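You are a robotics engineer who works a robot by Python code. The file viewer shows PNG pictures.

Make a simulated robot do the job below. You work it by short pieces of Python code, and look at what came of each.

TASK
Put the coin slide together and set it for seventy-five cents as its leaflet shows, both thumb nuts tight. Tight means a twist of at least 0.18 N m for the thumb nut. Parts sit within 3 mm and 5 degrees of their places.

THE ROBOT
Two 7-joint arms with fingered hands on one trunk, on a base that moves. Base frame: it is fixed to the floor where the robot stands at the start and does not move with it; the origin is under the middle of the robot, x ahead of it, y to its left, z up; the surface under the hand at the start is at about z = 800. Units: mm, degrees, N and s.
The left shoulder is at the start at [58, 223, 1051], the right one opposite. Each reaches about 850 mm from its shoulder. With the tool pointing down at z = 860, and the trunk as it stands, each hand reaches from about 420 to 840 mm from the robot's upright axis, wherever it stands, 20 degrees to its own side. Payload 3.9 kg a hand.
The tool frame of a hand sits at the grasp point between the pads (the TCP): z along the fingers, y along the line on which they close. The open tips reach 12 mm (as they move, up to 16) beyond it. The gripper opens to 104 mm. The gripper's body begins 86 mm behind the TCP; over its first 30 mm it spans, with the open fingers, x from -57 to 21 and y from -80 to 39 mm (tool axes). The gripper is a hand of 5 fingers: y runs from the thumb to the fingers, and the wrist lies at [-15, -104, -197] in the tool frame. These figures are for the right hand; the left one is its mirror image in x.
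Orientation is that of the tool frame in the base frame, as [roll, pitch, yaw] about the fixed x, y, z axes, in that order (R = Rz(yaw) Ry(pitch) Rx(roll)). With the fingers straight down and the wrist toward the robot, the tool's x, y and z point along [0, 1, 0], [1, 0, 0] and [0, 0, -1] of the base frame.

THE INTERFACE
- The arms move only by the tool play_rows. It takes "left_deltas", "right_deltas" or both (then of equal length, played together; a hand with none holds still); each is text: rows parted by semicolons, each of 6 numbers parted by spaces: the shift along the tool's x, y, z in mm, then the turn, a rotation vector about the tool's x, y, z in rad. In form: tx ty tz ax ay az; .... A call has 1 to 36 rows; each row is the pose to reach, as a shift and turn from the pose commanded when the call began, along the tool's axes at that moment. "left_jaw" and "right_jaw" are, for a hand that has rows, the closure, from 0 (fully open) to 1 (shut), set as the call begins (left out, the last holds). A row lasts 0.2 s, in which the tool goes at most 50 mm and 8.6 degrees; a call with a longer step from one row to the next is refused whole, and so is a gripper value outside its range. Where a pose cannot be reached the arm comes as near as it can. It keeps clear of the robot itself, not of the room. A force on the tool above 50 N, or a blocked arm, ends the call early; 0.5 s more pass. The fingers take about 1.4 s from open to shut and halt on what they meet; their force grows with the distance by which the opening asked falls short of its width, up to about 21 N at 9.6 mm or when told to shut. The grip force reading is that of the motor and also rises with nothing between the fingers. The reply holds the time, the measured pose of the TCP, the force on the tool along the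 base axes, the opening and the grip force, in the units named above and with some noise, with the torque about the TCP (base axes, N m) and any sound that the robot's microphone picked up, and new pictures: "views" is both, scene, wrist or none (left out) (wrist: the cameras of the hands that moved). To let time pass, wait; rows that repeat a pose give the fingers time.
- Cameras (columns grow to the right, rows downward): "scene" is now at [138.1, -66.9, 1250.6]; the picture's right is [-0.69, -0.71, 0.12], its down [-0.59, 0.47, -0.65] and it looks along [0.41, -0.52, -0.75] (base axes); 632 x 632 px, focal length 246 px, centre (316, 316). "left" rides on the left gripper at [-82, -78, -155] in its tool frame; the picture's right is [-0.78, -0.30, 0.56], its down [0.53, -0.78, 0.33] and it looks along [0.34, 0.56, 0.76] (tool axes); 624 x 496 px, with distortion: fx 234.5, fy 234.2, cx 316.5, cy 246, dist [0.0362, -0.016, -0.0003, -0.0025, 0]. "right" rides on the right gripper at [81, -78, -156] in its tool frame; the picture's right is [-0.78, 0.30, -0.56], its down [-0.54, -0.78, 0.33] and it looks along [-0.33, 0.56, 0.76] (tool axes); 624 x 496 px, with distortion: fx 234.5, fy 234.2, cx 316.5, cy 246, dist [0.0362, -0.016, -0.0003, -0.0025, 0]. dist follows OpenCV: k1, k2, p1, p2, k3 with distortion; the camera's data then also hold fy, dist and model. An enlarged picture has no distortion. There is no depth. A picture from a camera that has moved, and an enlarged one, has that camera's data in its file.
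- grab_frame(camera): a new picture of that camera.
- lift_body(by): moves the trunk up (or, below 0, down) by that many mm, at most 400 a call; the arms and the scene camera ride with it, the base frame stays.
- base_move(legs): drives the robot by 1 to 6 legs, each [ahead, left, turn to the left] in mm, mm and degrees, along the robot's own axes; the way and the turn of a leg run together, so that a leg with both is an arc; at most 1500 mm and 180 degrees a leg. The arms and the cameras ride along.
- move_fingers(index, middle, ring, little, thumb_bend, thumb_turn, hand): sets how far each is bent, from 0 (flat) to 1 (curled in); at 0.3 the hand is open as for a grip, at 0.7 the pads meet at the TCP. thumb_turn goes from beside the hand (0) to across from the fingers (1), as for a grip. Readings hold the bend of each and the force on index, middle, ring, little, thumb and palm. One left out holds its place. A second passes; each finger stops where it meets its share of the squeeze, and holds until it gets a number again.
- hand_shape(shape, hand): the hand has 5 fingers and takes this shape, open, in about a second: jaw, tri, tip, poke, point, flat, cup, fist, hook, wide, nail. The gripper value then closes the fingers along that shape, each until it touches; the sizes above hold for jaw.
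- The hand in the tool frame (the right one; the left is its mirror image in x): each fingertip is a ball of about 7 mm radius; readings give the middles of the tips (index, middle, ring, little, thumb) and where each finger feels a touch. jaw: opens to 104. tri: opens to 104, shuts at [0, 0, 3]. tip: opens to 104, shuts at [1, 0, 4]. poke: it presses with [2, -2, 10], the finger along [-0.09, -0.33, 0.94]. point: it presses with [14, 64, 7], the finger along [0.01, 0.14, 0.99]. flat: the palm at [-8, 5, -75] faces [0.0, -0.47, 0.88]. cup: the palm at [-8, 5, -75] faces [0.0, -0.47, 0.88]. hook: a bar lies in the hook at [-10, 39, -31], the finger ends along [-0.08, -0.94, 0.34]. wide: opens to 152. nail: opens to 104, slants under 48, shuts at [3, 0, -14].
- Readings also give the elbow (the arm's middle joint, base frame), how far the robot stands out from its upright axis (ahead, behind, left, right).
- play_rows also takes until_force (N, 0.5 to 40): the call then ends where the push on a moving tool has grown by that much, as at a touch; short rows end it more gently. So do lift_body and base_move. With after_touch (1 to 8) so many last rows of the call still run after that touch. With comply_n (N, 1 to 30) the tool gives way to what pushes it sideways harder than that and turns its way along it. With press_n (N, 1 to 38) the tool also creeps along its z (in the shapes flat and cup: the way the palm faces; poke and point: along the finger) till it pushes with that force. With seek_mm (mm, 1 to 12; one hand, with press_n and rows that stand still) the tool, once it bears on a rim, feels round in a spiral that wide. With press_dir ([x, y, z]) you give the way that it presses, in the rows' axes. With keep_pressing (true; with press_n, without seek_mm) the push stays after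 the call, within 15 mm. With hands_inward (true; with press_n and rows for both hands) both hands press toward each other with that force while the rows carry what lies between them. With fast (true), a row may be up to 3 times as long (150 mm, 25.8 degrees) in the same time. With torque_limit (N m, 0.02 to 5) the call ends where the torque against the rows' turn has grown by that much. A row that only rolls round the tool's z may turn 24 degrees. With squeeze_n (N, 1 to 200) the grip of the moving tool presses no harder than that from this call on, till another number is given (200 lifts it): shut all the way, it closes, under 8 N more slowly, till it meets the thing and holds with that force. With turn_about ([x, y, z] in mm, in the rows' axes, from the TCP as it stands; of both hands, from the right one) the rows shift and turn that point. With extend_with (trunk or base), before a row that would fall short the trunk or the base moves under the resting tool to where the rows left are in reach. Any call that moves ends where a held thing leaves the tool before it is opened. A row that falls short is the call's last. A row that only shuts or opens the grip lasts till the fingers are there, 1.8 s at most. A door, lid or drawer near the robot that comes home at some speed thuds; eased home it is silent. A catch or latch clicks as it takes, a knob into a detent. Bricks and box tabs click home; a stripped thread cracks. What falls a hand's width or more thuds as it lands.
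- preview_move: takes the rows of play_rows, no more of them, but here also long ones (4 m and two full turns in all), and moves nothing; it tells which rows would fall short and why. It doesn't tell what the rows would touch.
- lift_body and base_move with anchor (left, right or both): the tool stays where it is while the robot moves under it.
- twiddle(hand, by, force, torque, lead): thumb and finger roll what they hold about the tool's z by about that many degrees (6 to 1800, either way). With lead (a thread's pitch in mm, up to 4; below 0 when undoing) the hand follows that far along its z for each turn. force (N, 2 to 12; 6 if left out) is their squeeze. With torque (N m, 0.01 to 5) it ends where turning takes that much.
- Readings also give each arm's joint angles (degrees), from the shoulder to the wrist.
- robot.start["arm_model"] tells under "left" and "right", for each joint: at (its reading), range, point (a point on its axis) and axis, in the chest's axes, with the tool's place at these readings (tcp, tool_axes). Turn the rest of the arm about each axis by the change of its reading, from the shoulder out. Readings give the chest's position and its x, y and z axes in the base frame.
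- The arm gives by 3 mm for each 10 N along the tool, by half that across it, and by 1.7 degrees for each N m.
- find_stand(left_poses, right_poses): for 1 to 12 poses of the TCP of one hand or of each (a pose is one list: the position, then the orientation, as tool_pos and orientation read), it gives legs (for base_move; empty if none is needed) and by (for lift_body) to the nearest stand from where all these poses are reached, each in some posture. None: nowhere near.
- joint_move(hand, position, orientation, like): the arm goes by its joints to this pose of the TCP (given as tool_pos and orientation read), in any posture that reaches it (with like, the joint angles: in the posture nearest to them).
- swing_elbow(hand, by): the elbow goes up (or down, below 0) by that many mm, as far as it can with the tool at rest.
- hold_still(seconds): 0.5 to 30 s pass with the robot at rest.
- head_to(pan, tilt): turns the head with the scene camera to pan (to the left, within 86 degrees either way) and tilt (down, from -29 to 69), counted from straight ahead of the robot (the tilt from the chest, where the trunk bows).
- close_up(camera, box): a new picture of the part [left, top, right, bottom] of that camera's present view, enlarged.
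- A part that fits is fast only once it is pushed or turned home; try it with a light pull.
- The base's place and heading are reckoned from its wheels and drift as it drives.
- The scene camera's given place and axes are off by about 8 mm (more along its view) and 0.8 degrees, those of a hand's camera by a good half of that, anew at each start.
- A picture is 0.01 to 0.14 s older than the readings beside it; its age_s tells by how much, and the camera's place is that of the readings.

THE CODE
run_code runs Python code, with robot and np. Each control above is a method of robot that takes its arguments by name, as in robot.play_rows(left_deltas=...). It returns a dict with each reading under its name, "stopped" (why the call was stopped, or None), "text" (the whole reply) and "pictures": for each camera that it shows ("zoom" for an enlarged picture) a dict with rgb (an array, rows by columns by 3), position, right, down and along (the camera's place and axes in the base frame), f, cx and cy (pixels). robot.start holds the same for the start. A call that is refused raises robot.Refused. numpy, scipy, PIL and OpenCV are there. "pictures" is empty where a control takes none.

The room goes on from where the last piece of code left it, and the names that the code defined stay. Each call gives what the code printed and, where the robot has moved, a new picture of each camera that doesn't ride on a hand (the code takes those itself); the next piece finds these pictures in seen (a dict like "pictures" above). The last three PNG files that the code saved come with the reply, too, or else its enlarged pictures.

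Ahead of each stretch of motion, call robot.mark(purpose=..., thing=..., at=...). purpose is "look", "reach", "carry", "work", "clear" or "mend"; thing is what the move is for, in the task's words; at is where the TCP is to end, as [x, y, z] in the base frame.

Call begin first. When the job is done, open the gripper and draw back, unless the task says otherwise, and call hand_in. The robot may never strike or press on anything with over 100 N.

Request:
begin()

```text
The code runs in /workdir/runs/start0.
time_s: 0.0
left_tool_pos: [497.9, -81.9, 1120.5]
left_orientation: [-179.9, 0.0, 90.0]
left_wrist_force: [-0.1, 0.3, 0.3]
left_ft_torque: [0.05, 0.02, -0.03]
left_gripper_width: 103.7
left_gripper_force: 0.1
left_shape: jaw
left_bend: [0.3, 0.3, 0.3, 0.3, 0.3, 0.97]
left_finger forces: [0.0, 0.0, 0.0, 0.0, 0.1, 0.0]
left_fingertips: [[-6.4, 58.2, 3.6], [10.7, 59.3, 3.9], [28.8, 60.1, 0.4], [42.8, 57.4, -19.3], [-0.1, -58.5, 1.8]]
left_joint angles: [116.3, -2.7, -59.3, 78.0, 61.1, -114.2, 68.8]
left_elbow: [368.8, 190.2, 1151.4]
right_tool_pos: [342.6, -358.5, 1045.9]
right_orientation: [180.0, 0.0, 89.9]
right_wrist_force: [0.4, 0.9, 0.4]
right_ft_torque: [-0.01, 0.01, -0.01]
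right_gripper_width: 103.7
right_gripper_force: 0.1
right_shape: jaw
right_bend: [0.3, 0.3, 0.3, 0.3, 0.3, 0.97]
right_finger forces: [0.0, 0.0, 0.0, 0.1, 0.0, 0.1]
right_fingertips: [[6.0, 58.3, 3.4], [-10.9, 58.7, 4.0], [-28.0, 59.3, -0.1], [-42.8, 57.0, -18.9], [0.2, -58.9, 2.1]]
right_joint angles: [46.5, 125.2, -10.1, 130.2, 113.3, -61.2, 30.9]
right_elbow: [-40.2, -494.4, 1210.0]
trunk travel left (down, up): [-175.0, 216.0]
robot x, y, heading: [-0.2, -1.8, -0.1]
stands out: [573.0, 424.0, 282.0, 575.0]
chest position: [19.2, -2.5, 1057.8]
chest axes: [[0.9859, 0.0004, -0.1673], [0.0, 1.0, 0.0021], [0.1673, -0.0021, 0.9859]]
head pan, tilt: [-44.7, 42.1]
at 0 s; pictures: scene
```

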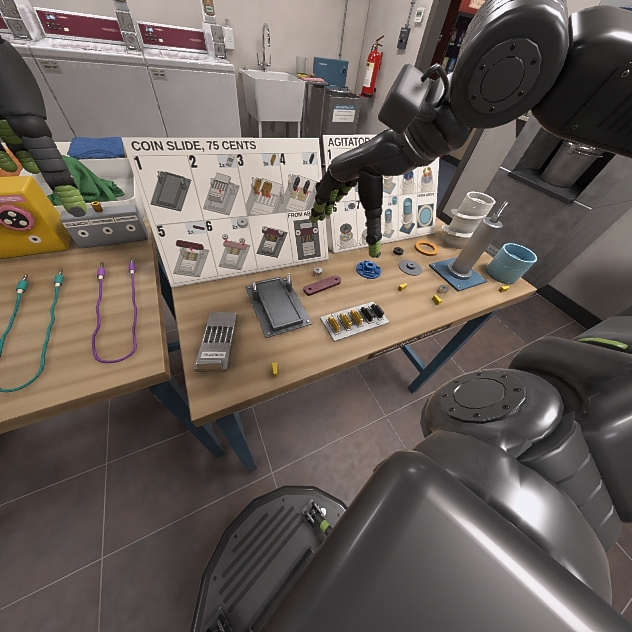

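```python
import json
from PIL import Image
print(robot.start.keys())
print(robot.start['arm_model'])
def sv(p,name):
    Image.fromarray(p['rgb']).save(name)
r=robot.close_up(camera='scene',box=[120,130,340,290])
print(r['text'])
z=r['pictures']['zoom']; print({k:v for k,v in z.items() if k!='rgb'}, z['rgb'].shape)
sv(z,'a.png')
r=robot.close_up(camera='scene',box=[180,245,420,385]); sv(r['pictures']['zoom'],'b.png')
r=robot.grab_frame(camera='right'); sv(r['pictures']['right'],'c.png')
```

```text
dict_keys(['stopped', 'text', 'time_s', 'left_tool_pos', 'left_orientation', 'left_wrist_force', 'left_ft_torque', 'left_gripper_width', 'left_gripper_force', 'left_shape', 'left_bend', 'left_finger forces', 'left_fingertips', 'left_joint angles', 'left_elbow', 'right_tool_pos', 'right_orientation', 'right_wrist_force', 'right_ft_torque', 'right_gripper_width', 'right_gripper_force', 'right_shape', 'right_bend', 'right_finger forces', 'right_fingertips', 'right_joint angles', 'right_elbow', 'trunk travel left (down, up)', 'robot x, y, heading', 'stands out', 'chest position', 'chest axes', 'head pan, tilt', 'pictures', 'arm_model'])
{'left': {'at': [116.33, -2.74, -59.26, 77.96, 61.09, -114.22, 68.81], 'range': [[-66.0, 170.0], [-23.0, 147.0], [-147.0, 147.0], [2.0, 144.0], [-164.0, 164.0], [-115.0, 115.0], [-172.0, 172.0]], 'point': [[39.2, 155.8, 0.2], [39.2, 225.3, 0.0], [127.1, 220.6, 43.7], [327.0, 192.7, 154.3], [338.7, 113.2, 211.9], [324.0, -61.3, 319.7], [363.9, -61.4, 281.9]], 'axis': [[-0.0004, -1.0, 0.0021], [-0.4443, 0.002, 0.8959], [-0.8948, 0.0472, -0.4439], [0.3598, -0.5123, -0.7798], [0.0717, 0.8485, -0.5243], [-0.6405, -0.3638, -0.6763], [-0.7268, 0.0024, 0.6869]], 'slides': [False, False, False, False, False, False, False], 'tcp': [459.9, -76.9, 142.7], 'tool_axes':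 [[0.0, 1.0, -0.0035], [0.986, 0.0006, 0.167], [0.167, -0.0035, -0.9859]]}, 'right': {'at': [46.54, 125.25, -10.08, 130.19, 113.34, -61.17, 30.89], 'range': [[-66.0, 170.0], [-23.0, 147.0], [-147.0, 147.0], [2.0, 144.0], [-164.0, 164.0], [-115.0, 115.0], [-172.0, 172.0]], 'point': [[39.0, -151.3, 0.8], [39.0, -220.8, 1.0], [-2.2, -301.0, 40.1], [-82.8, -490.0, 143.8], [4.8, -460.2, 178.6], [183.0, -367.7, 222.7], [223.0, -367.9, 184.9]], 'axis': [[-0.0004, -1.0, 0.0021], [-0.6873, -0.0013, -0.7264], [-0.4195, -0.8157, 0.3984], [-0.4635, 0.5698, 0.6786], [0.8669, 0.45, 0.2143], [0.3519, -0.8571, 0.3762], [0.7273, -0.0027, -0.6864]], 'slides': [False, False, False, False, False, False, False], 'tcp': [319.1, -353.4, 45.7], 'tool_axes': [[0.0006, 1.0, -0.0033], [0.9858, 0.0, 0.1678], [0.1678, -0.0033, -0.9858]]}}
2.87 times; it has an f, cx and cy of its own
{'position': array([ 138.1,  -66.9, 1250.6]), 'right': array([-0.6937, -0.7109,  0.1162]), 'down': array([-0.5938,  0.473 , -0.6509]), 'along': array([ 0.4078, -0.5205, -0.7502]), 'f': 706.8, 'cx': 563.1, 'cy': 620.5, 'age_s': 0.043} (632, 632, 3)
at 0 s; pictures: a.png, b.png, c.png
```

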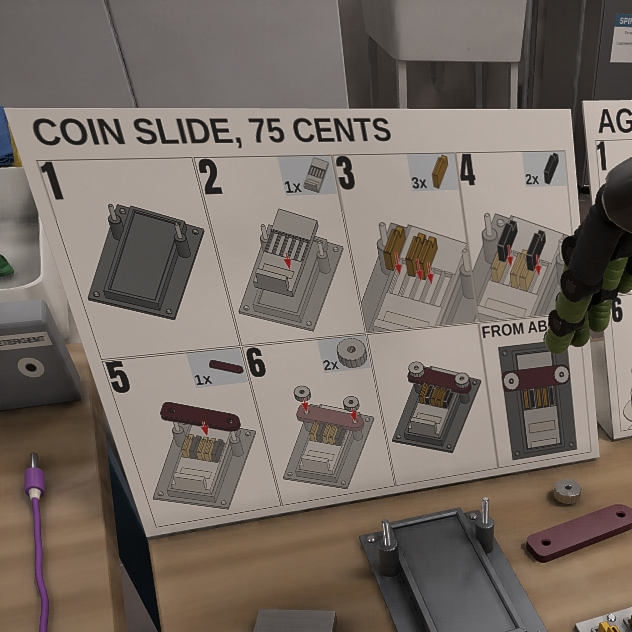

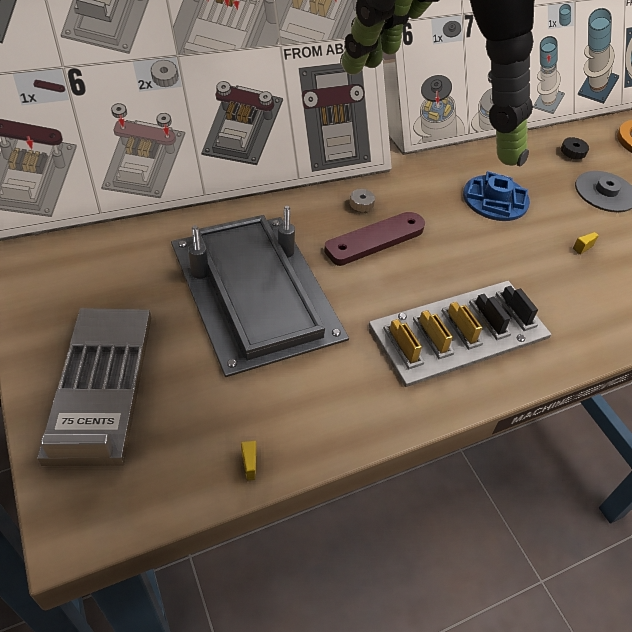

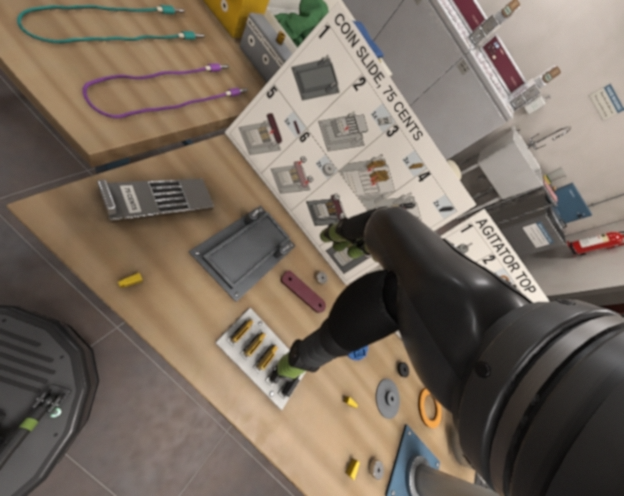

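```python
def zoom(cam,box,name=None):
    r=robot.close_up(camera=cam,box=box); z=r['pictures']['zoom']
    if name: sv(z,name)
    return z
zoom('scene',[235,155,320,240],'a.png')
zoom('scene',[250,205,335,290],'b.png')
zoom('scene',[150,160,250,260],'c.png')
```

```text
at 0 s; pictures: a.png, b.png, c.png
```

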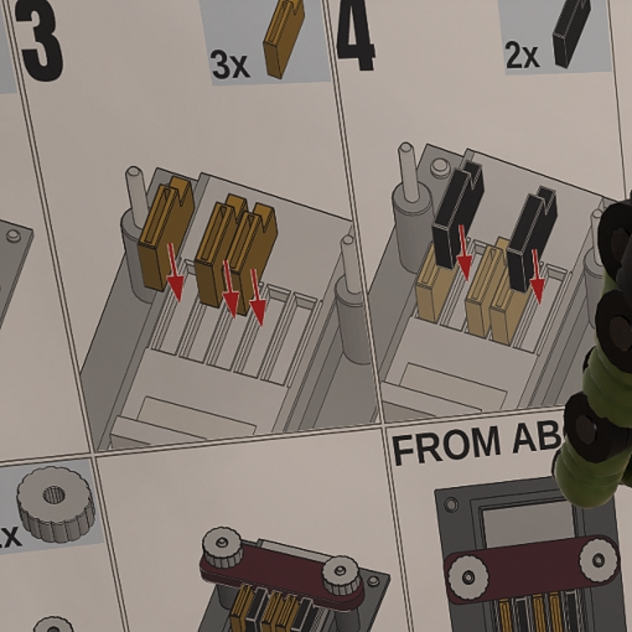

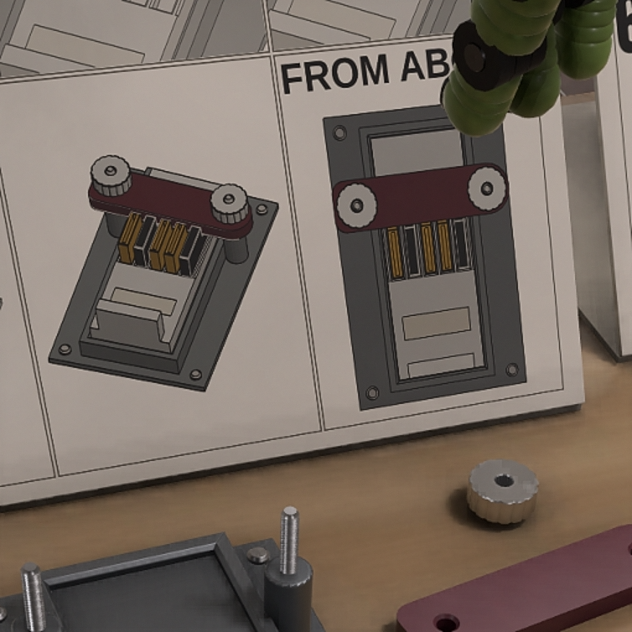

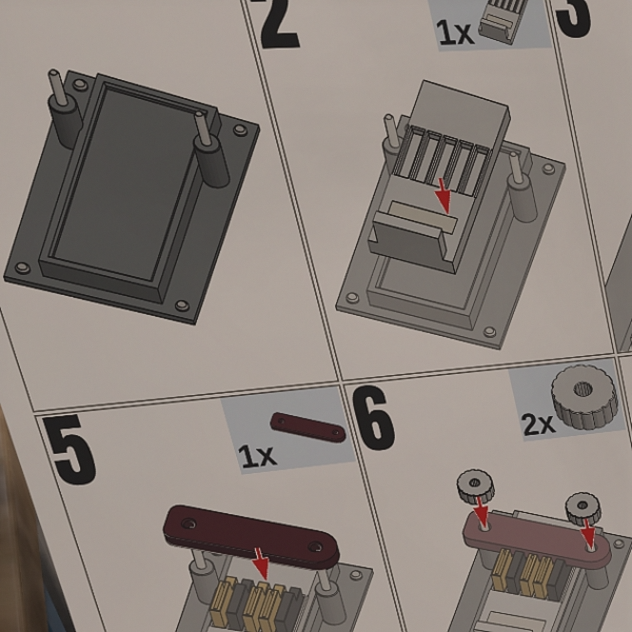

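```python
zoom('scene',[318,285,394,350],'a.png')
zoom('scene',[390,230,530,330],'b.png')
zoom('scene',[185,305,255,378],'c.png')
```

```text
at 0 s; pictures: a.png, b.png, c.png
```

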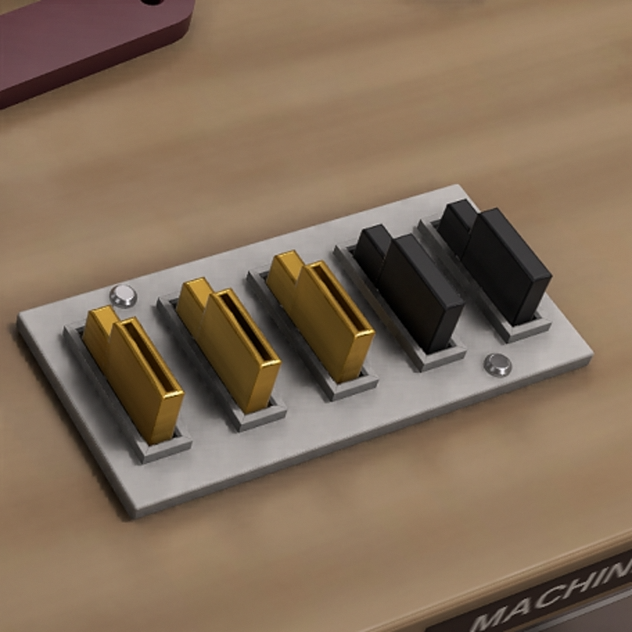

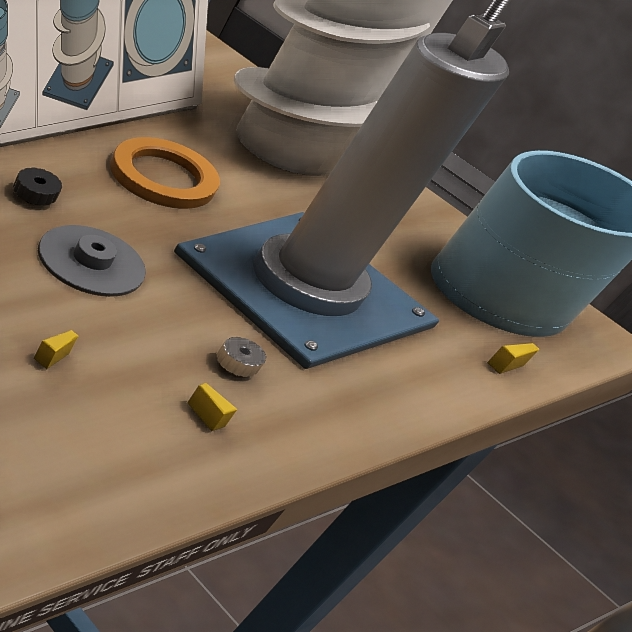

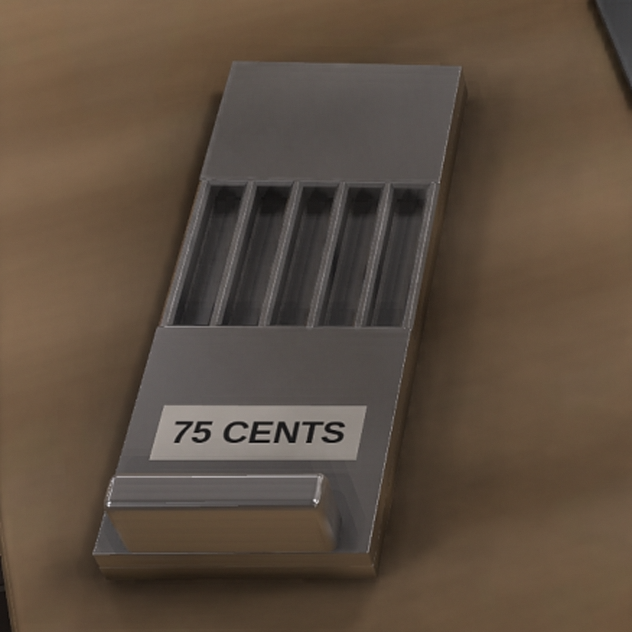

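```python
zoom('scene',[240,262,330,345],'a.png')
zoom('scene',[246,150,296,200],'b.png')
zoom('scene',[280,150,330,210],'c.png')
```

```text
at 0 s; pictures: a.png, b.png, c.png
```

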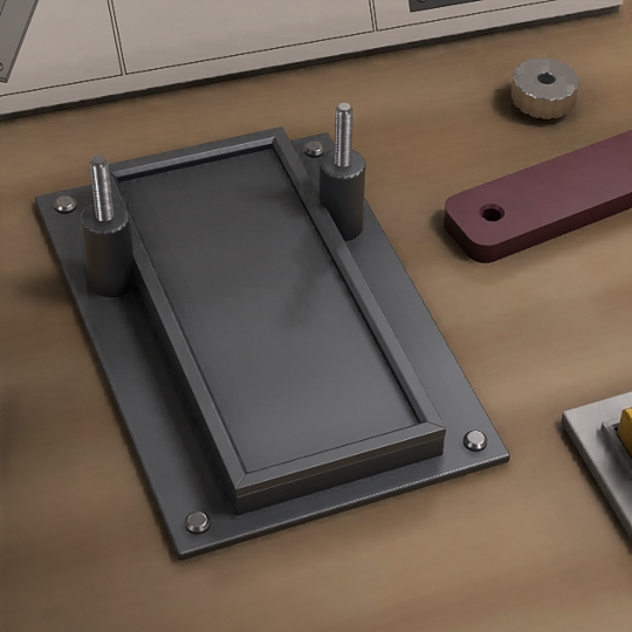

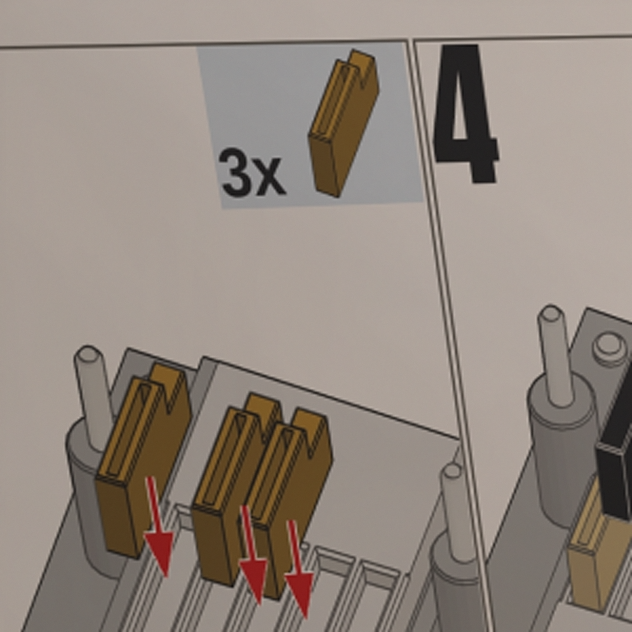

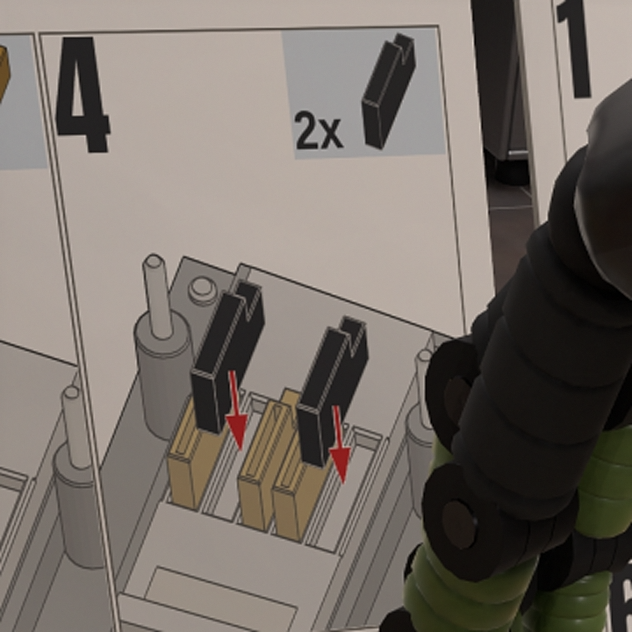

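```python
import cv2
from scipy.spatial.transform import Rotation as Rot
np.set_printoptions(precision=2,suppress=True,linewidth=160)
def ray(p,u,v):
    if 'dist' in p and p.get('dist') is not None:
        K=np.array([[p['f'],0,p['cx']],[0,p.get('fy',p['f']),p['cy']],[0,0,1.]])
        x,y=cv2.undistortPoints(np.array([[[u,v]]],float),K,np.array(p['dist'],float))[0,0]
    else:
        x=(u-p['cx'])/p['f']; y=(v-p['cy'])/p['f']
    d=np.array(p['right'])*x+np.array(p['down'])*y+np.array(p['along'])
    return np.array(p['position'],float), d/np.linalg.norm(d)
def onz(p,u,v,z):
    o,d=ray(p,u,v); return o+d*(z-o[2])/d[2]
def proj(p,P):
    P=np.atleast_2d(np.array(P,float))-np.array(p['position'])
    M=np.array([p['right'],p['down'],p['along']])
    c=P@np.linalg.inv(M)
    x=c[:,0]/c[:,2]; y=c[:,1]/c[:,2]
    if 'dist' in p and p.get('dist') is not None:
        k1,k2,p1,p2,k3=p['dist']; r2=x*x+y*y; s=1+k1*r2+k2*r2**2+k3*r2**3
        x,y=x*s+2*p1*x*y+p2*(r2+2*x*x), y*s+p1*(r2+2*y*y)+2*p2*x*y
        return np.stack([x*p['f']+p['cx'],y*p.get('fy',p['f'])+p['cy']],1)
    return np.stack([x*p['f']+p['cx'],y*p['f']+p['cy']],1)
def tri(obs):
    A=np.zeros((3,3));b=np.zeros(3)
    rs=[ray(*o) for o in obs]
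    for o,d in rs:
        M=np.eye(3)-np.outer(d,d);A+=M;b+=M@o
    P=np.linalg.solve(A,b)
    return P,[float(np.linalg.norm(np.cross(P-o,d))) for o,d in rs]
def ortho(p,x0,x1,y0,y1,z,s=1.0):
    xs=np.arange(x1,x0,-1/s); ys=np.arange(y1,y0,-1/s)
    X,Y=np.meshgrid(xs,ys,indexing='ij')
    uv=proj(p,np.stack([X.ravel(),Y.ravel(),np.full(X.size,z)],1)).reshape(X.shape+(2,)).astype(np.float32)
    return cv2.remap(p['rgb'],uv[...,0],uv[...,1],cv2.INTER_CUBIC)
S0=robot.grab_frame(camera='scene')['pictures']['scene']
R0=robot.grab_frame(camera='right')['pictures']['right']
L0=robot.grab_frame(camera='left')['pictures']['left']
print({k:v for k,v in R0.items() if k!='rgb'})
sv(L0,'c.png')
Z1=zoom('scene',[240,262,330,345]); 
ZR1=zoom('right',[180,190,340,330],'a.png')
im=ortho(S0,-150,650,-950,-50,800,1.0)
Image.fromarray(im).save('b.png')
```

```text
{'position': array([ 265.4, -276.9, 1201.5]), 'right': array([ 0.3 , -0.78,  0.56]), 'down': array([-0.78, -0.53, -0.33]), 'along': array([ 0.56, -0.33, -0.76]), 'f': 234.5, 'cx': 316.5, 'cy': 246.0, 'fy': 234.2, 'dist': array([ 0.04, -0.02, -0.  , -0.  ,  0.  ]), 'model': 'radial', 'age_s': 0.019}
at 0 s; pictures: c.png, a.png, b.png
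```

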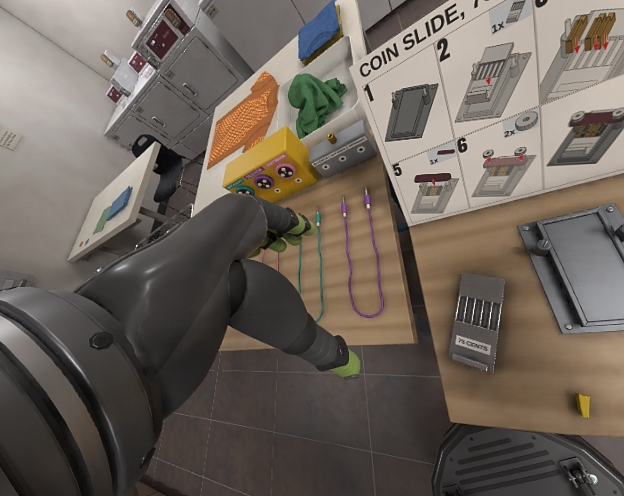

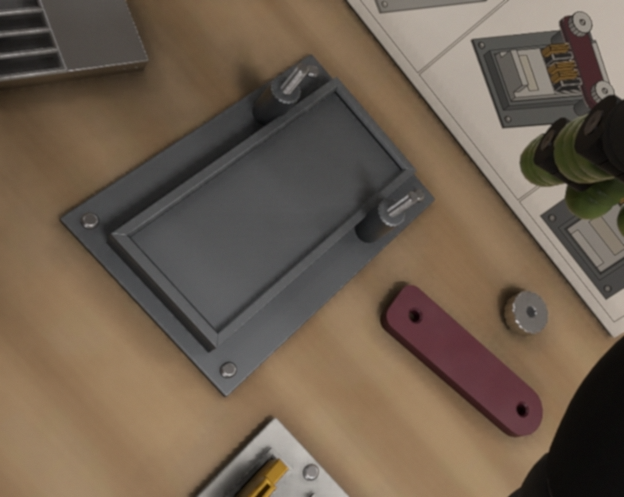

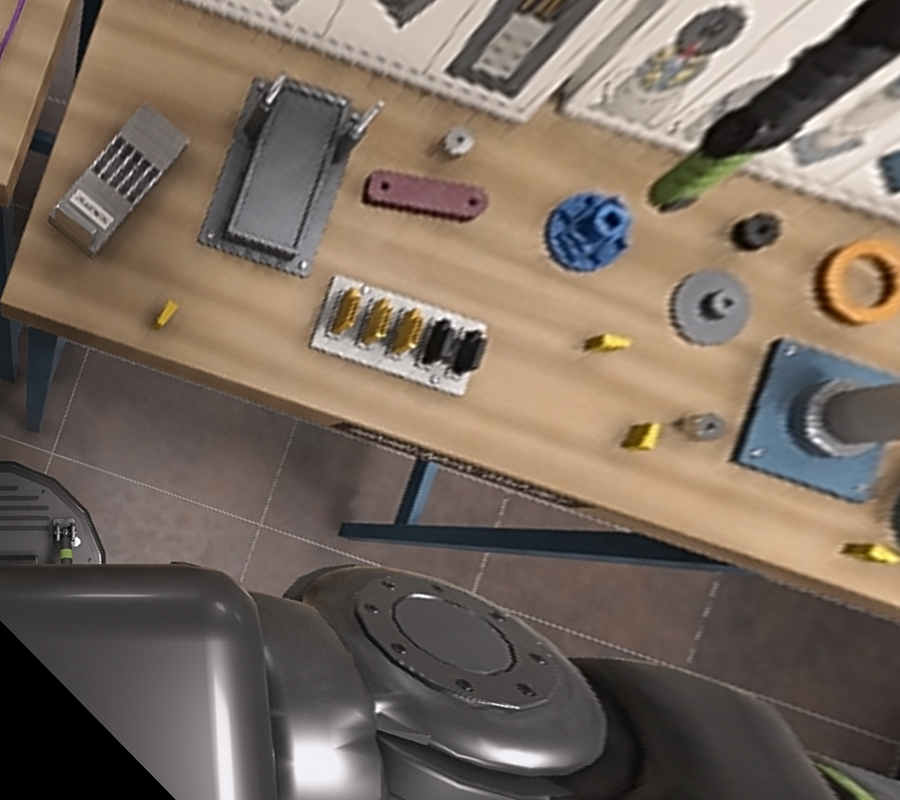

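```python
ZL1=zoom('left',[504,195,624,345],'a.png')
ZL2=zoom('left',[430,265,540,385],'b.png')
ZR2=zoom('right',[90,150,230,250],'c.png')
for nm,a,b in [('scrNL',(197,521),(90,220)),('scrNR',(475,439),(228,369)),('studL',(99,161),(301,72)),('studR',(344,106),(415,195)),('nut1',(546,78),(532,312)),('barhole',(492,212),(416,316))]:
    print(nm,tri([(Z1,*a),(ZR1,*b)]))
```

```text
scrNL (array([ 413.6 , -259.58,  801.3 ]), [0.9272562502946605, 0.9272562502946695])
scrNR (array([ 379.28, -346.33,  809.8 ]), [0.36889505664737204, 0.3688950566472123])
studL (array([ 510.33, -298.52,  860.68]), [4.0560642090576735, 4.056064209057607])
studR (array([ 479.61, -374.29,  869.07]), [1.9132020010933237, 1.9132020010933115])
nut1 (array([ 477.21, -473.14,  836.73]), [0.8862807994199619, 0.8862807994200879])
barhole (array([ 445.5 , -416.22,  823.02]), [0.6540971837787173, 0.6540971837787369])
at 0 s; pictures: a.png, b.png, c.png
```

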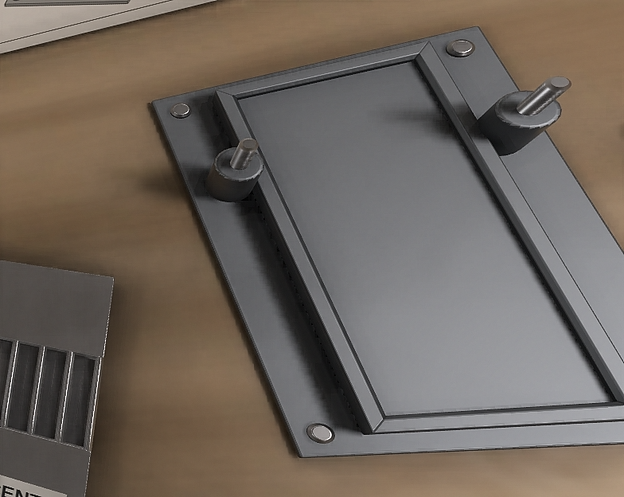

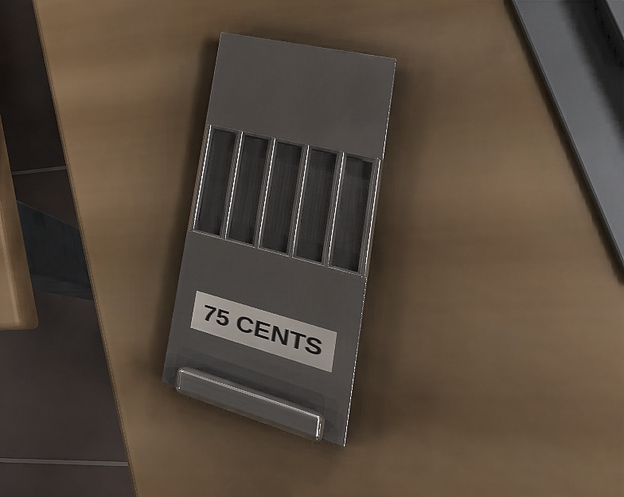

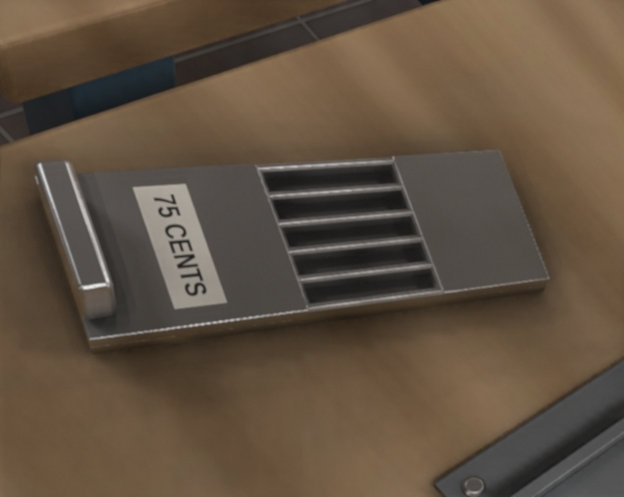

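```python
ZS2=zoom('scene',[185,305,255,378])
ZS3=zoom('scene',[318,285,394,350])
ZS4=zoom('scene',[295,255,355,305],'a.png')
ZR3=zoom('right',[205,300,315,415],'b.png')
ZR4=zoom('right',[330,380,430,496],'c.png')
ZS5=zoom('scene',[390,230,530,330])
```

```text
at 0 s; pictures: a.png, b.png, c.png
```

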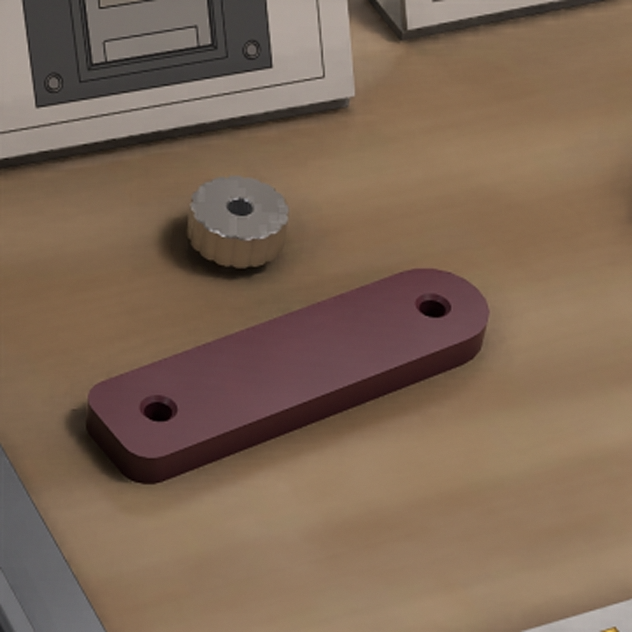

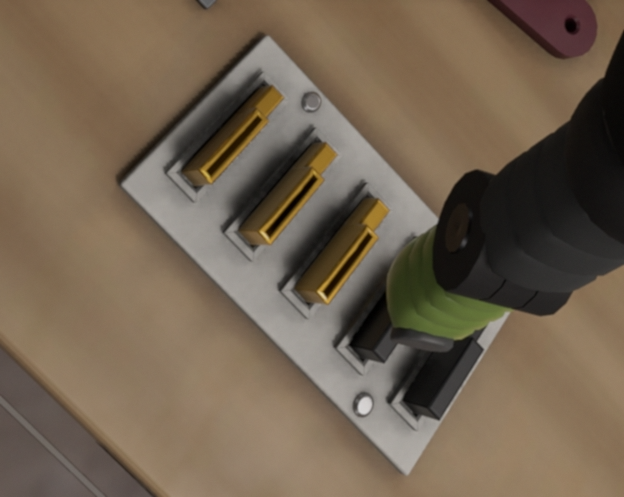

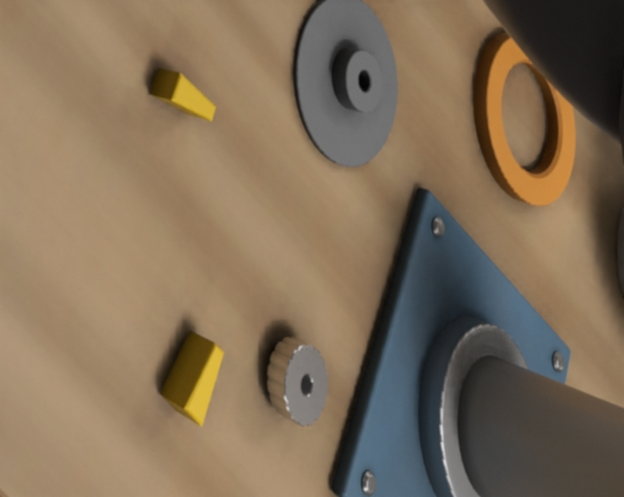

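```python
from scipy.optimize import least_squares
def tag(p,cam): p['cam']=cam; return p
for p in (S0,Z1,ZS2,ZS3,ZS4,ZS5): tag(p,'scene')
for p in (R0,ZR1,ZR2,ZR3,ZR4): tag(p,'right')
for p in (L0,ZL1,ZL2): tag(p,'left')
def corr(p,c):
    M=np.array([p['right'],p['down'],p['along']],float).T
    U,_,Vt=np.linalg.svd(M); M=U@Vt
    q=dict(p); q['position']=np.array(p['position'])+M@np.array(c[:3])
    M2=M@Rot.from_rotvec(np.radians(c[3:6])).as_matrix()
    q['right'],q['down'],q['along']=M2.T
    return q
def loc(x,y,yaw,z0,a,b,h):
    # a: along (far +), b: to the left
    c,s=np.cos(np.radians(yaw)),np.sin(np.radians(yaw))
    return np.array([x+a*c-b*s,y+a*s+b*c,z0+h])
P0=dict(z0=800,
 bx=465,by=-325,byaw=-19,b_L=80,b_W=55,b_h=3,b_sa=70,b_sb=47,b_sh=5,b_ua=40,b_ub=42,b_uh=60,b_rL=70,b_rW=34,b_rh=14,
 sx=470,sy=-170,syaw=-40,s_L=65,s_W=28,s_h=9,s_f=27,s_n=-10,s_lf=-32,s_ln=-45,s_lw=20,s_hf=-57,s_hn=-65,s_hw=22,s_hh=28,
 rx=315,ry=-450,ryaw=-19,r_L=35,r_W=80,r_h=3,r_p=30,i_n=-17,i_f=9,i_t=17,i_w=3.5,i_h=30,i_th=22,
 cx=455,cy=-475,cyaw=-10,c_h=8,n1x=500,n1y=-505,n2x=225,n2y=-755,n_h=13)
def model(P):
    m={}
    B=lambda a,b,h: loc(P['bx'],P['by'],P['byaw'],P['z0'],a,b,h)
    S=lambda a,b,h: loc(P['sx'],P['sy'],P['syaw'],P['z0'],a,b,h)
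    K=lambda a,b,h: loc(P['rx'],P['ry'],P['ryaw'],P['z0'],a,b,h)
    C=lambda a,b,h: loc(P['cx'],P['cy'],P['cyaw'],P['z0'],a,b,h)
    for n,sa in (('N',-1),('F',1)):
        for l,sb in (('L',1),('R',-1)):
            k=n+l
            m['bp'+k]=B(sa*P['b_L'],sb*P['b_W'],P['b_h'])
            m['bs'+k]=B(sa*P['b_sa'],sb*P['b_sb'],P['b_sh'])
            m['br'+k]=B(sa*P['b_rL'],sb*P['b_rW'],P['b_rh'])
            m['st'+k]=S(sa*P['s_L'],sb*P['s_W'],P['s_h'])
            m['sb'+k]=S(sa*P['s_L'],sb*P['s_W'],0)
            m['ss'+k]=S(P['s_f'] if sa>0 else P['s_n'],sb*P['s_W'],P['s_h'])
            m['sl'+k]=S(P['s_lf'] if sa>0 else P['s_ln'],sb*P['s_lw'],P['s_h'])
            m['sh'+k]=S(P['s_hf'] if sa>0 else P['s_hn'],sb*P['s_hw'],P['s_hh'])
            m['rp'+k]=K(sa*P['r_L'],sb*P['r_W'],P['r_h'])
            for i in range(5):
                m['i%d'%i+k]=K(P['i_f'] if sa>0 else P['i_n'],(2-i)*P['r_p']+sb*P['i_w'],P['i_h'])
                m['t%d'%i+k]=K(P['i_t'] if sa>0 else P['i_f'],(2-i)*P['r_p']+sb*P['i_w'],P['i_th'])
    for l,sb in (('L',1),('R',-1)):
        m['stud'+l]=B(P['b_ua'],sb*P['b_ub'],P['b_uh'])
        m['hole'+l]=C(0,sb*P['b_ub'],P['c_h'])
    m['n1']=np.array([P['n1x'],P['n1y'],P['z0']+P['n_h']]); m['n2']=np.array([P['n2x'],P['n2y'],P['z0']+P['n_h']])
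    return m
OBS=[]
def add(p,d,sig=2.0):
    for k,v in d.items(): OBS.append((p,k,np.array(v,float),sig))
add(Z1,dict(bsNL=(197,521),bsNR=(475,439),bsFL=(64,203),bsFR=(313,148),studL=(99,161),studR=(344,106),bpNL=(180,553),bpNR=(509,456),bpFL=(35,198),bpFR=(328,134),brNL=(238,490),brNR=(444,429),brFR=(281,127),n1=(546,78),holeL=(492,212)))
add(ZL1,dict(bsFL=(180,110),bsFR=(460,47),bsNL=(320,432),studL=(247,146),studR=(560,83),bpFL=(149,103),bpFR=(476,27),bpNL=(301,457),brFL=(217,91),brFR=(430,38),brNL=(373,433)))
add(ZR1,dict(bsNL=(90,220),bsNR=(228,369),studL=(301,72),studR=(415,195),bpNL=(61,218),bpNR=(225,394),bpFL=(311,55),bpFR=(434,199),brNL=(111,234),brNR=(217,345),brFL=(335,79),brFR=(412,170),n1=(532,312),holeL=(416,316),holeR=(523,410)),1.5)
add(ZS2,dict(stFL=(232,61),stFR=(462,66),stNR=(371,555),stNL=(93,555),sbNR=(375,575),sbNL=(100,572),ssFL=(201,180),ssFR=(440,183),ssNR=(412,329),ssNL=(158,327),slFL=(162,405),slFR=(366,405),slNR=(360,460),slNL=(150,460),shFL=(113,476),shFR=(327,476),shNR=(321,505),shNL=(105,505)))
add(ZL2,dict(stFL=(221,33),stFR=(396,58),stNR=(345,446),stNL=(163,381),ssFL=(209,124),ssFR=(381,159),ssNR=(364,277),ssNL=(190,232),slFL=(196,291),slFR=(336,331),slNR=(332,373),slNL=(190,328),shFL=(180,367),shFR=(323,416),shNR=(319,440),shNL=(177,389)))
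add(ZR2,dict(stFL=(500,150),stFR=(549,279),stNR=(89,339),ssFL=(394,156),ssFR=(442,291),ssNR=(307,309),ssNL=(257,166),slFL=(187,183),slFR=(227,303),slNR=(174,309),slNL=(133,187),shNL=(36,164),shFL=(70,162),shFR=(109,286),shNR=(79,289),sbFR=(545,289),sbNR=(91,350)))
add(ZS3,dict(rpFL=(17,314),rpFR=(459,184),rpNR=(593,355),rpNL=(135,513),i0NL=(162,398),i0NR=(184,392),i0FL=(115,323),i0FR=(135,317),t0FL=(88,311),t0FR=(109,306),i1NL=(258,367),i1NR=(280,361),i1FL=(211,293),i1FR=(231,288),t1FL=(181,281),t1FR=(201,277),i2NL=(353,337),i2NR=(374,331),i2FL=(304,265),i2FR=(324,260),t2FL=(273,255),t2FR=(293,250),i3NL=(445,308),i3NR=(465,302),i3FL=(393,239),i3FR=(413,234),i4NL=(533,281),i4NR=(552,275),i4FL=(479,213),i4FR=(498,208)),2.5)
add(ZR3,dict(rpNL=(121,184),rpFL=(266,35),rpNR=(407,474),i0NL=(198,171),i0NR=(211,183),i0FL=(255,108),i0FR=(268,121),t0FL=(271,85),t0FR=(284,98),i1NL=(255,232),i1NR=(270,245),i1FL=(311,166),i1FR=(324,179),t1FL=(325,142),t1FR=(337,155),i2NL=(314,292),i2NR=(328,304),i2FL=(367,226),i2FR=(380,238),t2FL=(378,198),t2FR=(389,210),holeR=(573,25)),2.5)
add(ZS4,dict(n1=(240,206),holeL=(159,408),holeR=(433,305)))
add(ZS5,dict(n2=(243,351)),1.5); add(ZR4,dict(n2=(307,385)))
CAM0={'scene':np.zeros(6),'right':np.zeros(6),'left':np.zeros(6)}
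SIG={'scene':np.array([4,4,7,.5,.5,.5]),'right':np.array([2.5,2.5,4,.3,.3,.3]),'left':np.array([2.5,2.5,4,.3,.3,.3])}
def fit(P0,extra=None,verbose=True):
    keys=list(P0)
    def unpack(x):
        return dict(zip(keys,x[:len(keys)])),{c:x[len(keys)+6*i:len(keys)+6*i+6] for i,c in enumerate(SIG)}
    def res(x,full=False):
        P,C=unpack(x); m=model(P); cache={}; r=[]
        for p,k,uv,s in OBS:
            if id(p) not in cache: cache[id(p)]=corr(p,C[p['cam']])
            r.append((proj(cache[id(p)],m[k])[0]-uv)/s)
        if full: return r
        r=list(np.ravel(r))
        for c in SIG: r+=list(C[c]/SIG[c])
        r+=[(P[k]-P0[k])/100 for k in keys]
        if extra: r+=list(extra(P,C))
        return np.array(r)
    x0=np.r_[[P0[k] for k in keys],np.concatenate([CAM0[c] for c in SIG])]
    s=least_squares(res,x0,loss='soft_l1',f_scale=2)
    P,C=unpack(s.x); sd=np.sqrt(np.diag(np.linalg.inv(s.jac.T@s.jac)))
    if verbose:
        print(' '.join('%s=%.1f(%.1f)'%(k,P[k],e) for k,e in zip(keys,sd))); print(C)
        rr=res(s.x,True); print('rms',np.sqrt(np.mean(np.square(rr))))
        print([(o[0]['cam'],o[1],np.round(r*o[3],1).tolist()) for o,r in zip(OBS,rr) if np.linalg.norm(r)>2])
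    return P,C
P,CAL=fit(P0)
```

```text
z0=792.7(7.9) bx=469.4(4.0) by=-328.5(3.0) byaw=-19.2(0.2) b_L=84.6(1.4) b_W=56.4(1.0) b_h=0.3(1.1) b_sa=76.0(1.3) b_sb=47.8(0.8) b_sh=2.7(1.1) b_ua=34.3(0.8) b_ub=42.9(0.7) b_uh=57.6(1.6) b_rL=77.3(1.3) b_rW=35.1(0.6) b_rh=14.9(1.1) sx=464.7(3.8) sy=-168.0(2.3) syaw=-40.9(0.2) s_L=71.2(1.2) s_W=28.8(0.5) s_h=8.4(0.7) s_f=32.2(0.6) s_n=-11.8(0.4) s_lf=-33.3(0.6) s_ln=-47.7(0.8) s_lw=22.5(0.4) s_hf=-62.7(1.1) s_hn=-70.1(1.2) s_hw=21.7(0.4) s_hh=27.8(0.9) rx=311.9(2.8) ry=-441.0(4.4) ryaw=-19.2(0.3) r_L=36.3(0.7) r_W=77.4(1.3) r_h=2.1(1.7) r_p=30.7(0.5) i_n=-19.9(0.6) i_f=7.9(0.5) i_t=20.6(0.6) i_w=3.4(0.1) i_h=25.3(1.6) i_th=16.1(1.6) cx=447.5(4.0) cy=-468.5(5.0) cyaw=-10.9(0.5) c_h=5.5(2.2) n1x=495.0(4.8) n1y=-493.1(5.6) n2x=219.6(3.5) n2y=-728.1(9.8) n_h=10.6(2.9)
{'scene': array([-0.92,  1.14, 12.3 , -0.55, -0.12,  0.36]), 'right': array([ 1.  ,  0.53, -6.1 ,  0.01, -0.01, -0.01]), 'left': array([-0.29, -0.08,  2.79, -0.24, -0.38,  0.19])}
rms 0.532609479836276
[('left', 'brFR', [-3.2, 4.1]), ('right', 'studL', [1.3, -4.3]), ('right', 'brFR', [3.0, 0.5])]
at 0 s; pictures: none, as the robot has not moved
```

```python
P,CAL=fit(P0,extra=lambda P,C:[(P['z0']-800)/1.5,(P['b_h']-3)/0.7])
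from scipy.spatial.transform import Slerp
from scipy.interpolate import PchipInterpolator
ST=dict(robot.start)
LOG=[]
def upd(r,show=True,hand='right'):
    global ST
    ST={**ST,**r}; LOG.append({k:v for k,v in r.items() if k!='pictures'})
    if show:
        h=hand
        print('t',r.get('time_s'),'stop:',r.get('stopped'),'| pos',r[h+'_tool_pos'],'ori',r[h+'_orientation'],'F',r[h+'_wrist_force'],'T',r[h+'_ft_torque'],'w',r[h+'_gripper_width'],'gf',r[h+'_gripper_force'],'ff',r.get(h+'_finger forces'))
        print('   tips',r.get(h+'_fingertips'),'q',r.get(h+'_joint angles'))
        extra=[l for l in r['text'].split('\n') if not l.startswith(('left_','right_','time_s','trunk travel','robot x','stands out','chest ','head pan'))]
        if extra: print('   ',extra)
    return r
def pose(h='right'):
    return np.array(ST[h+'_tool_pos'],float),Rot.from_euler('xyz',ST[h+'_orientation'],degrees=True)
def down(phi): return Rot.from_euler('xyz',[180,0,90+phi],degrees=True)
def rpy(R): return R.as_euler('xyz',degrees=True)
def rows_abs(ps,h='right',frm=None):
    p0,R0_=frm or pose(h)
    out=[]
    for p,R in ps:
        t=R0_.inv().apply(np.array(p)-p0); a=(R0_.inv()*R).as_rotvec()
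        out.append('%.2f %.2f %.2f %.4f %.4f %.4f'%(*t,*a))
    return '; '.join(out)
def path(wps,h='right',step=35,astep=7,frm=None,nmin=2,hold=0):
    """smooth path through the waypoints [(p,R),...], easing in and out"""
    p0,R0_=frm or pose(h)
    ps=np.array([p0]+[np.array(w[0],float) for w in wps]); rv=np.array([np.zeros(3)]+[(w[1]*R0_.inv()).as_rotvec() for w in wps])
    d=np.maximum(np.maximum(np.linalg.norm(np.diff(ps,axis=0),axis=1)/step,np.degrees(np.linalg.norm(np.diff(rv,axis=0),axis=1))/astep),1e-3)
    s=np.r_[0,np.cumsum(d)]
    f=PchipInterpolator(s,np.c_[ps,rv])
    ss=np.linspace(0,s[-1],400); v=f(ss)
    dl=np.maximum(np.linalg.norm(np.diff(v[:,:3],axis=0),axis=1)/step,np.degrees(np.linalg.norm(np.diff(v[:,3:],axis=0),axis=1))/astep)+1e-9
    L=np.r_[0,np.cumsum(dl)]
    n=max(nmin,int(np.ceil(L[-1]+1.5)))
    w=np.ones(n); 
    if n>=4: w[0]=0.5; w[-1]=0.35; w[-2]=0.7
    u=np.cumsum(w)/w.sum()*L[-1]
    v=f(np.interp(u,L,ss))
    out=[(x[:3],Rot.from_rotvec(x[3:])*R0_) for x in v]
    return out+[out[-1]]*hold
def go(wps,h='right',jaw=None,step=35,astep=7,hold=0,nmin=2,show=True,**kw):
    a={h+'_deltas':rows_abs(path(wps,h,step,astep,hold=hold,nmin=nmin),h)}
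    if jaw is not None: a[h+'_jaw']=jaw
    return upd(robot.play_rows(**a,**kw),show,h)
def prev(wps,h='right',step=45,astep=8):
    r=robot.preview_move(**{h+'_deltas':rows_abs(path(wps,h,step,astep),h)}); print(r['text']); return r
def Bp(a,b,h): return loc(P['bx'],P['by'],P['byaw'],P['z0'],a,b,h)
def Sp(a,b,h): return loc(P['sx'],P['sy'],P['syaw'],P['z0'],a,b,h)
def Kp(a,b,h): return loc(P['rx'],P['ry'],P['ryaw'],P['z0'],a,b,h)
def Cp(a,b,h): return loc(P['cx'],P['cy'],P['cyaw'],P['z0'],a,b,h)
prev([(Sp(-8,0,90),down(P['syaw']+90)),(Sp(-8,0,15),down(P['syaw']+90)),(Sp(-8,0,90),down(P['syaw']+90)),(Bp(-8,0,90),down(P['byaw']+90)),(Bp(-8,0,30),down(P['byaw']+90))])
prev([(Kp(0,60,90),down(-19)),(Kp(0,60,25),down(-19)),(Kp(0,-60,25),down(-19)),(Bp(0,0,90),down(-19)),(Bp(0,0,40),down(-19))])
prev([((P['n2x'],P['n2y'],900),down(-60)),((P['n2x'],P['n2y'],810),down(-60))])
prev([((P['n1x'],P['n1y'],900),down(-19)),((P['n1x'],P['n1y'],810),down(-19))])
```

```text
z0=799.7(1.5) bx=465.9(2.6) by=-326.9(2.3) byaw=-19.2(0.2) b_L=83.2(0.6) b_W=55.5(0.4) b_h=2.1(0.7) b_sa=74.8(0.6) b_sb=47.1(0.4) b_sh=4.1(0.8) b_ua=33.9(0.7) b_ub=42.2(0.4) b_uh=57.9(1.1) b_rL=76.0(0.6) b_rW=34.6(0.3) b_rh=16.2(0.8) sx=461.7(2.5) sy=-169.0(2.2) syaw=-40.9(0.2) s_L=70.1(0.5) s_W=28.3(0.2) s_h=8.9(0.6) s_f=31.6(0.4) s_n=-11.7(0.3) s_lf=-32.9(0.4) s_ln=-47.1(0.4) s_lw=22.2(0.2) s_hf=-61.9(0.5) s_hn=-69.2(0.5) s_hw=21.4(0.2) s_hh=27.9(0.7) rx=311.2(2.7) ry=-437.7(2.5) ryaw=-19.1(0.3) r_L=35.7(0.4) r_W=76.2(0.6) r_h=3.4(1.5) r_p=30.2(0.2) i_n=-19.6(0.5) i_f=7.8(0.5) i_t=20.3(0.5) i_w=3.3(0.1) i_h=26.2(1.4) i_th=17.2(1.4) cx=444.5(2.9) cy=-464.6(3.0) cyaw=-10.8(0.5) c_h=7.1(2.0) n1x=491.1(3.3) n1y=-488.6(3.5) n2x=220.5(3.4) n2y=-720.0(5.2) n_h=12.3(2.7)
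{'scene': array([-0.55, -0.74, 13.39, -0.43, -0.09,  0.33]), 'right': array([ 0.73, -0.41, -7.69,  0.02,  0.08, -0.05]), 'left': array([ 0.23,  0.42,  1.24, -0.31, -0.26,  0.23])}
rms 0.5451865477921485
[('left', 'brFR', [-3.2, 4.3]), ('right', 'studL', [1.3, -4.6]), ('scene', 'sbNL', [4.0, 2.3])]
every row is in reach
right fingertips at the last pose, as now bent (base frame): [[471.0, -265.0, 828.0], [487.0, -270.0, 827.0], [503.0, -276.0, 831.0], [516.0, -282.0, 850.0], [438.0, -378.0, 829.0]]
right hand would fall short: row 4, 5, 6 (row 4: joint 4 at its end (1 is at the shoulder); short by 34.0 mm and 2.0 degrees; another posture of the arm reaches the last pose; with extend_with the robot looks for a place from which the rows are in reach)
right fingertips at the last pose, as now bent (base frame): [[522.0, -338.0, 838.0], [517.0, -354.0, 837.0], [512.0, -371.0, 841.0], [505.0, -384.0, 860.0], [409.0, -306.0, 839.0]]
every row is in reach
right fingertips at the last pose, as now bent (base frame): [[254.0, -766.0, 808.0], [240.0, -775.0, 807.0], [225.0, -783.0, 811.0], [211.0, -789.0, 830.0], [190.0, -667.0, 809.0]]
every row is in reach
right fingertips at the last pose, as now bent (base frame): [[547.0, -500.0, 809.0], [543.0, -516.0, 808.0], [537.0, -532.0, 812.0], [530.0, -546.0, 831.0], [435.0, -467.0, 809.0]]
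at 0 s; pictures: scene
```

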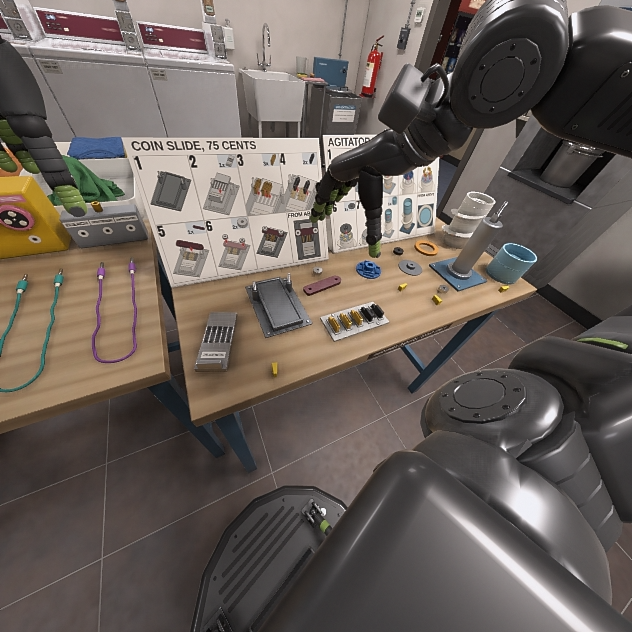

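```python
def PL(p,phi): return [*map(float,p),180,0,90+phi]
poses=[PL(Sp(-8,0,15),49),PL(Bp(-8,0,30),71),PL(Bp(-8,0,90),71),PL(Kp(0,60,25),-19),PL(Kp(0,60,80),-19),PL(Kp(0,-60,25),-19),PL(Kp(0,-60,80),-19),PL(Bp(0,0,40),-19),PL(Cp(0,0,10),-11),PL((P['n1x'],P['n1y'],810),-19),PL((P['n2x'],P['n2y'],810),-60),PL(Bp(34,42,90),-19)]
print(robot.find_stand(right_poses=poses)['text'])
AM=robot.start['arm_model']
def fk(q,h='right',chest=None,pts=False):
    m=AM[h]; R=np.eye(3); t=np.zeros(3); J=[]
    for i in range(7):
        a=np.array(m['axis'][i]); a=a/np.linalg.norm(a); p=np.array(m['point'][i])
        J.append(R@p+t)
        Ri=Rot.from_rotvec(a*np.radians(q[i]-m['at'][i])).as_matrix()
        t=R@(p-Ri@p)+t; R=R@Ri
    cp,ca=chest or (np.array(ST['chest position']),np.array(ST['chest axes']).T)
    tcp=cp+ca@(R@np.array(m['tcp'])+t); A=ca@R@np.array(m['tool_axes']).T
    if pts: return tcp,A,[cp+ca@j for j in J]
    return tcp,A
print(fk(ST['right_joint angles'],pts=True))
for q4 in (100,120,130,140,144):
    q=list(ST['right_joint angles']); q[3]=q4
    _,_,J=fk(q,pts=True); print(q4,np.linalg.norm(J[5]-J[1]),np.linalg.norm(J[6]-J[1]))
```

```text
legs: []
by: 100.0
(array([ 341.44, -355.9 , 1048.27]), array([[-0.,  1., -0.],
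       [ 1.,  0., -0.],
       [-0., -0., -1.]]), [array([  57.78, -153.79, 1051.75]), array([  57.82, -223.29, 1051.8 ]), array([  23.81, -303.63, 1097.04]), array([ -38.12, -493.  , 1212.27]), array([  54.07, -463.21, 1231.91]), array([ 237.11, -370.65, 1245.64]), array([ 270.17, -370.75, 1201.64])])
100 435.9976856299282 440.40790366684126
120 350.3020416495396 349.3265310351442
130 303.3481760188263 299.82799036597953
140 254.15644690870073 248.2960581149856
144 233.94640704892538 227.23897163135658
at 0 s; pictures: scene
```

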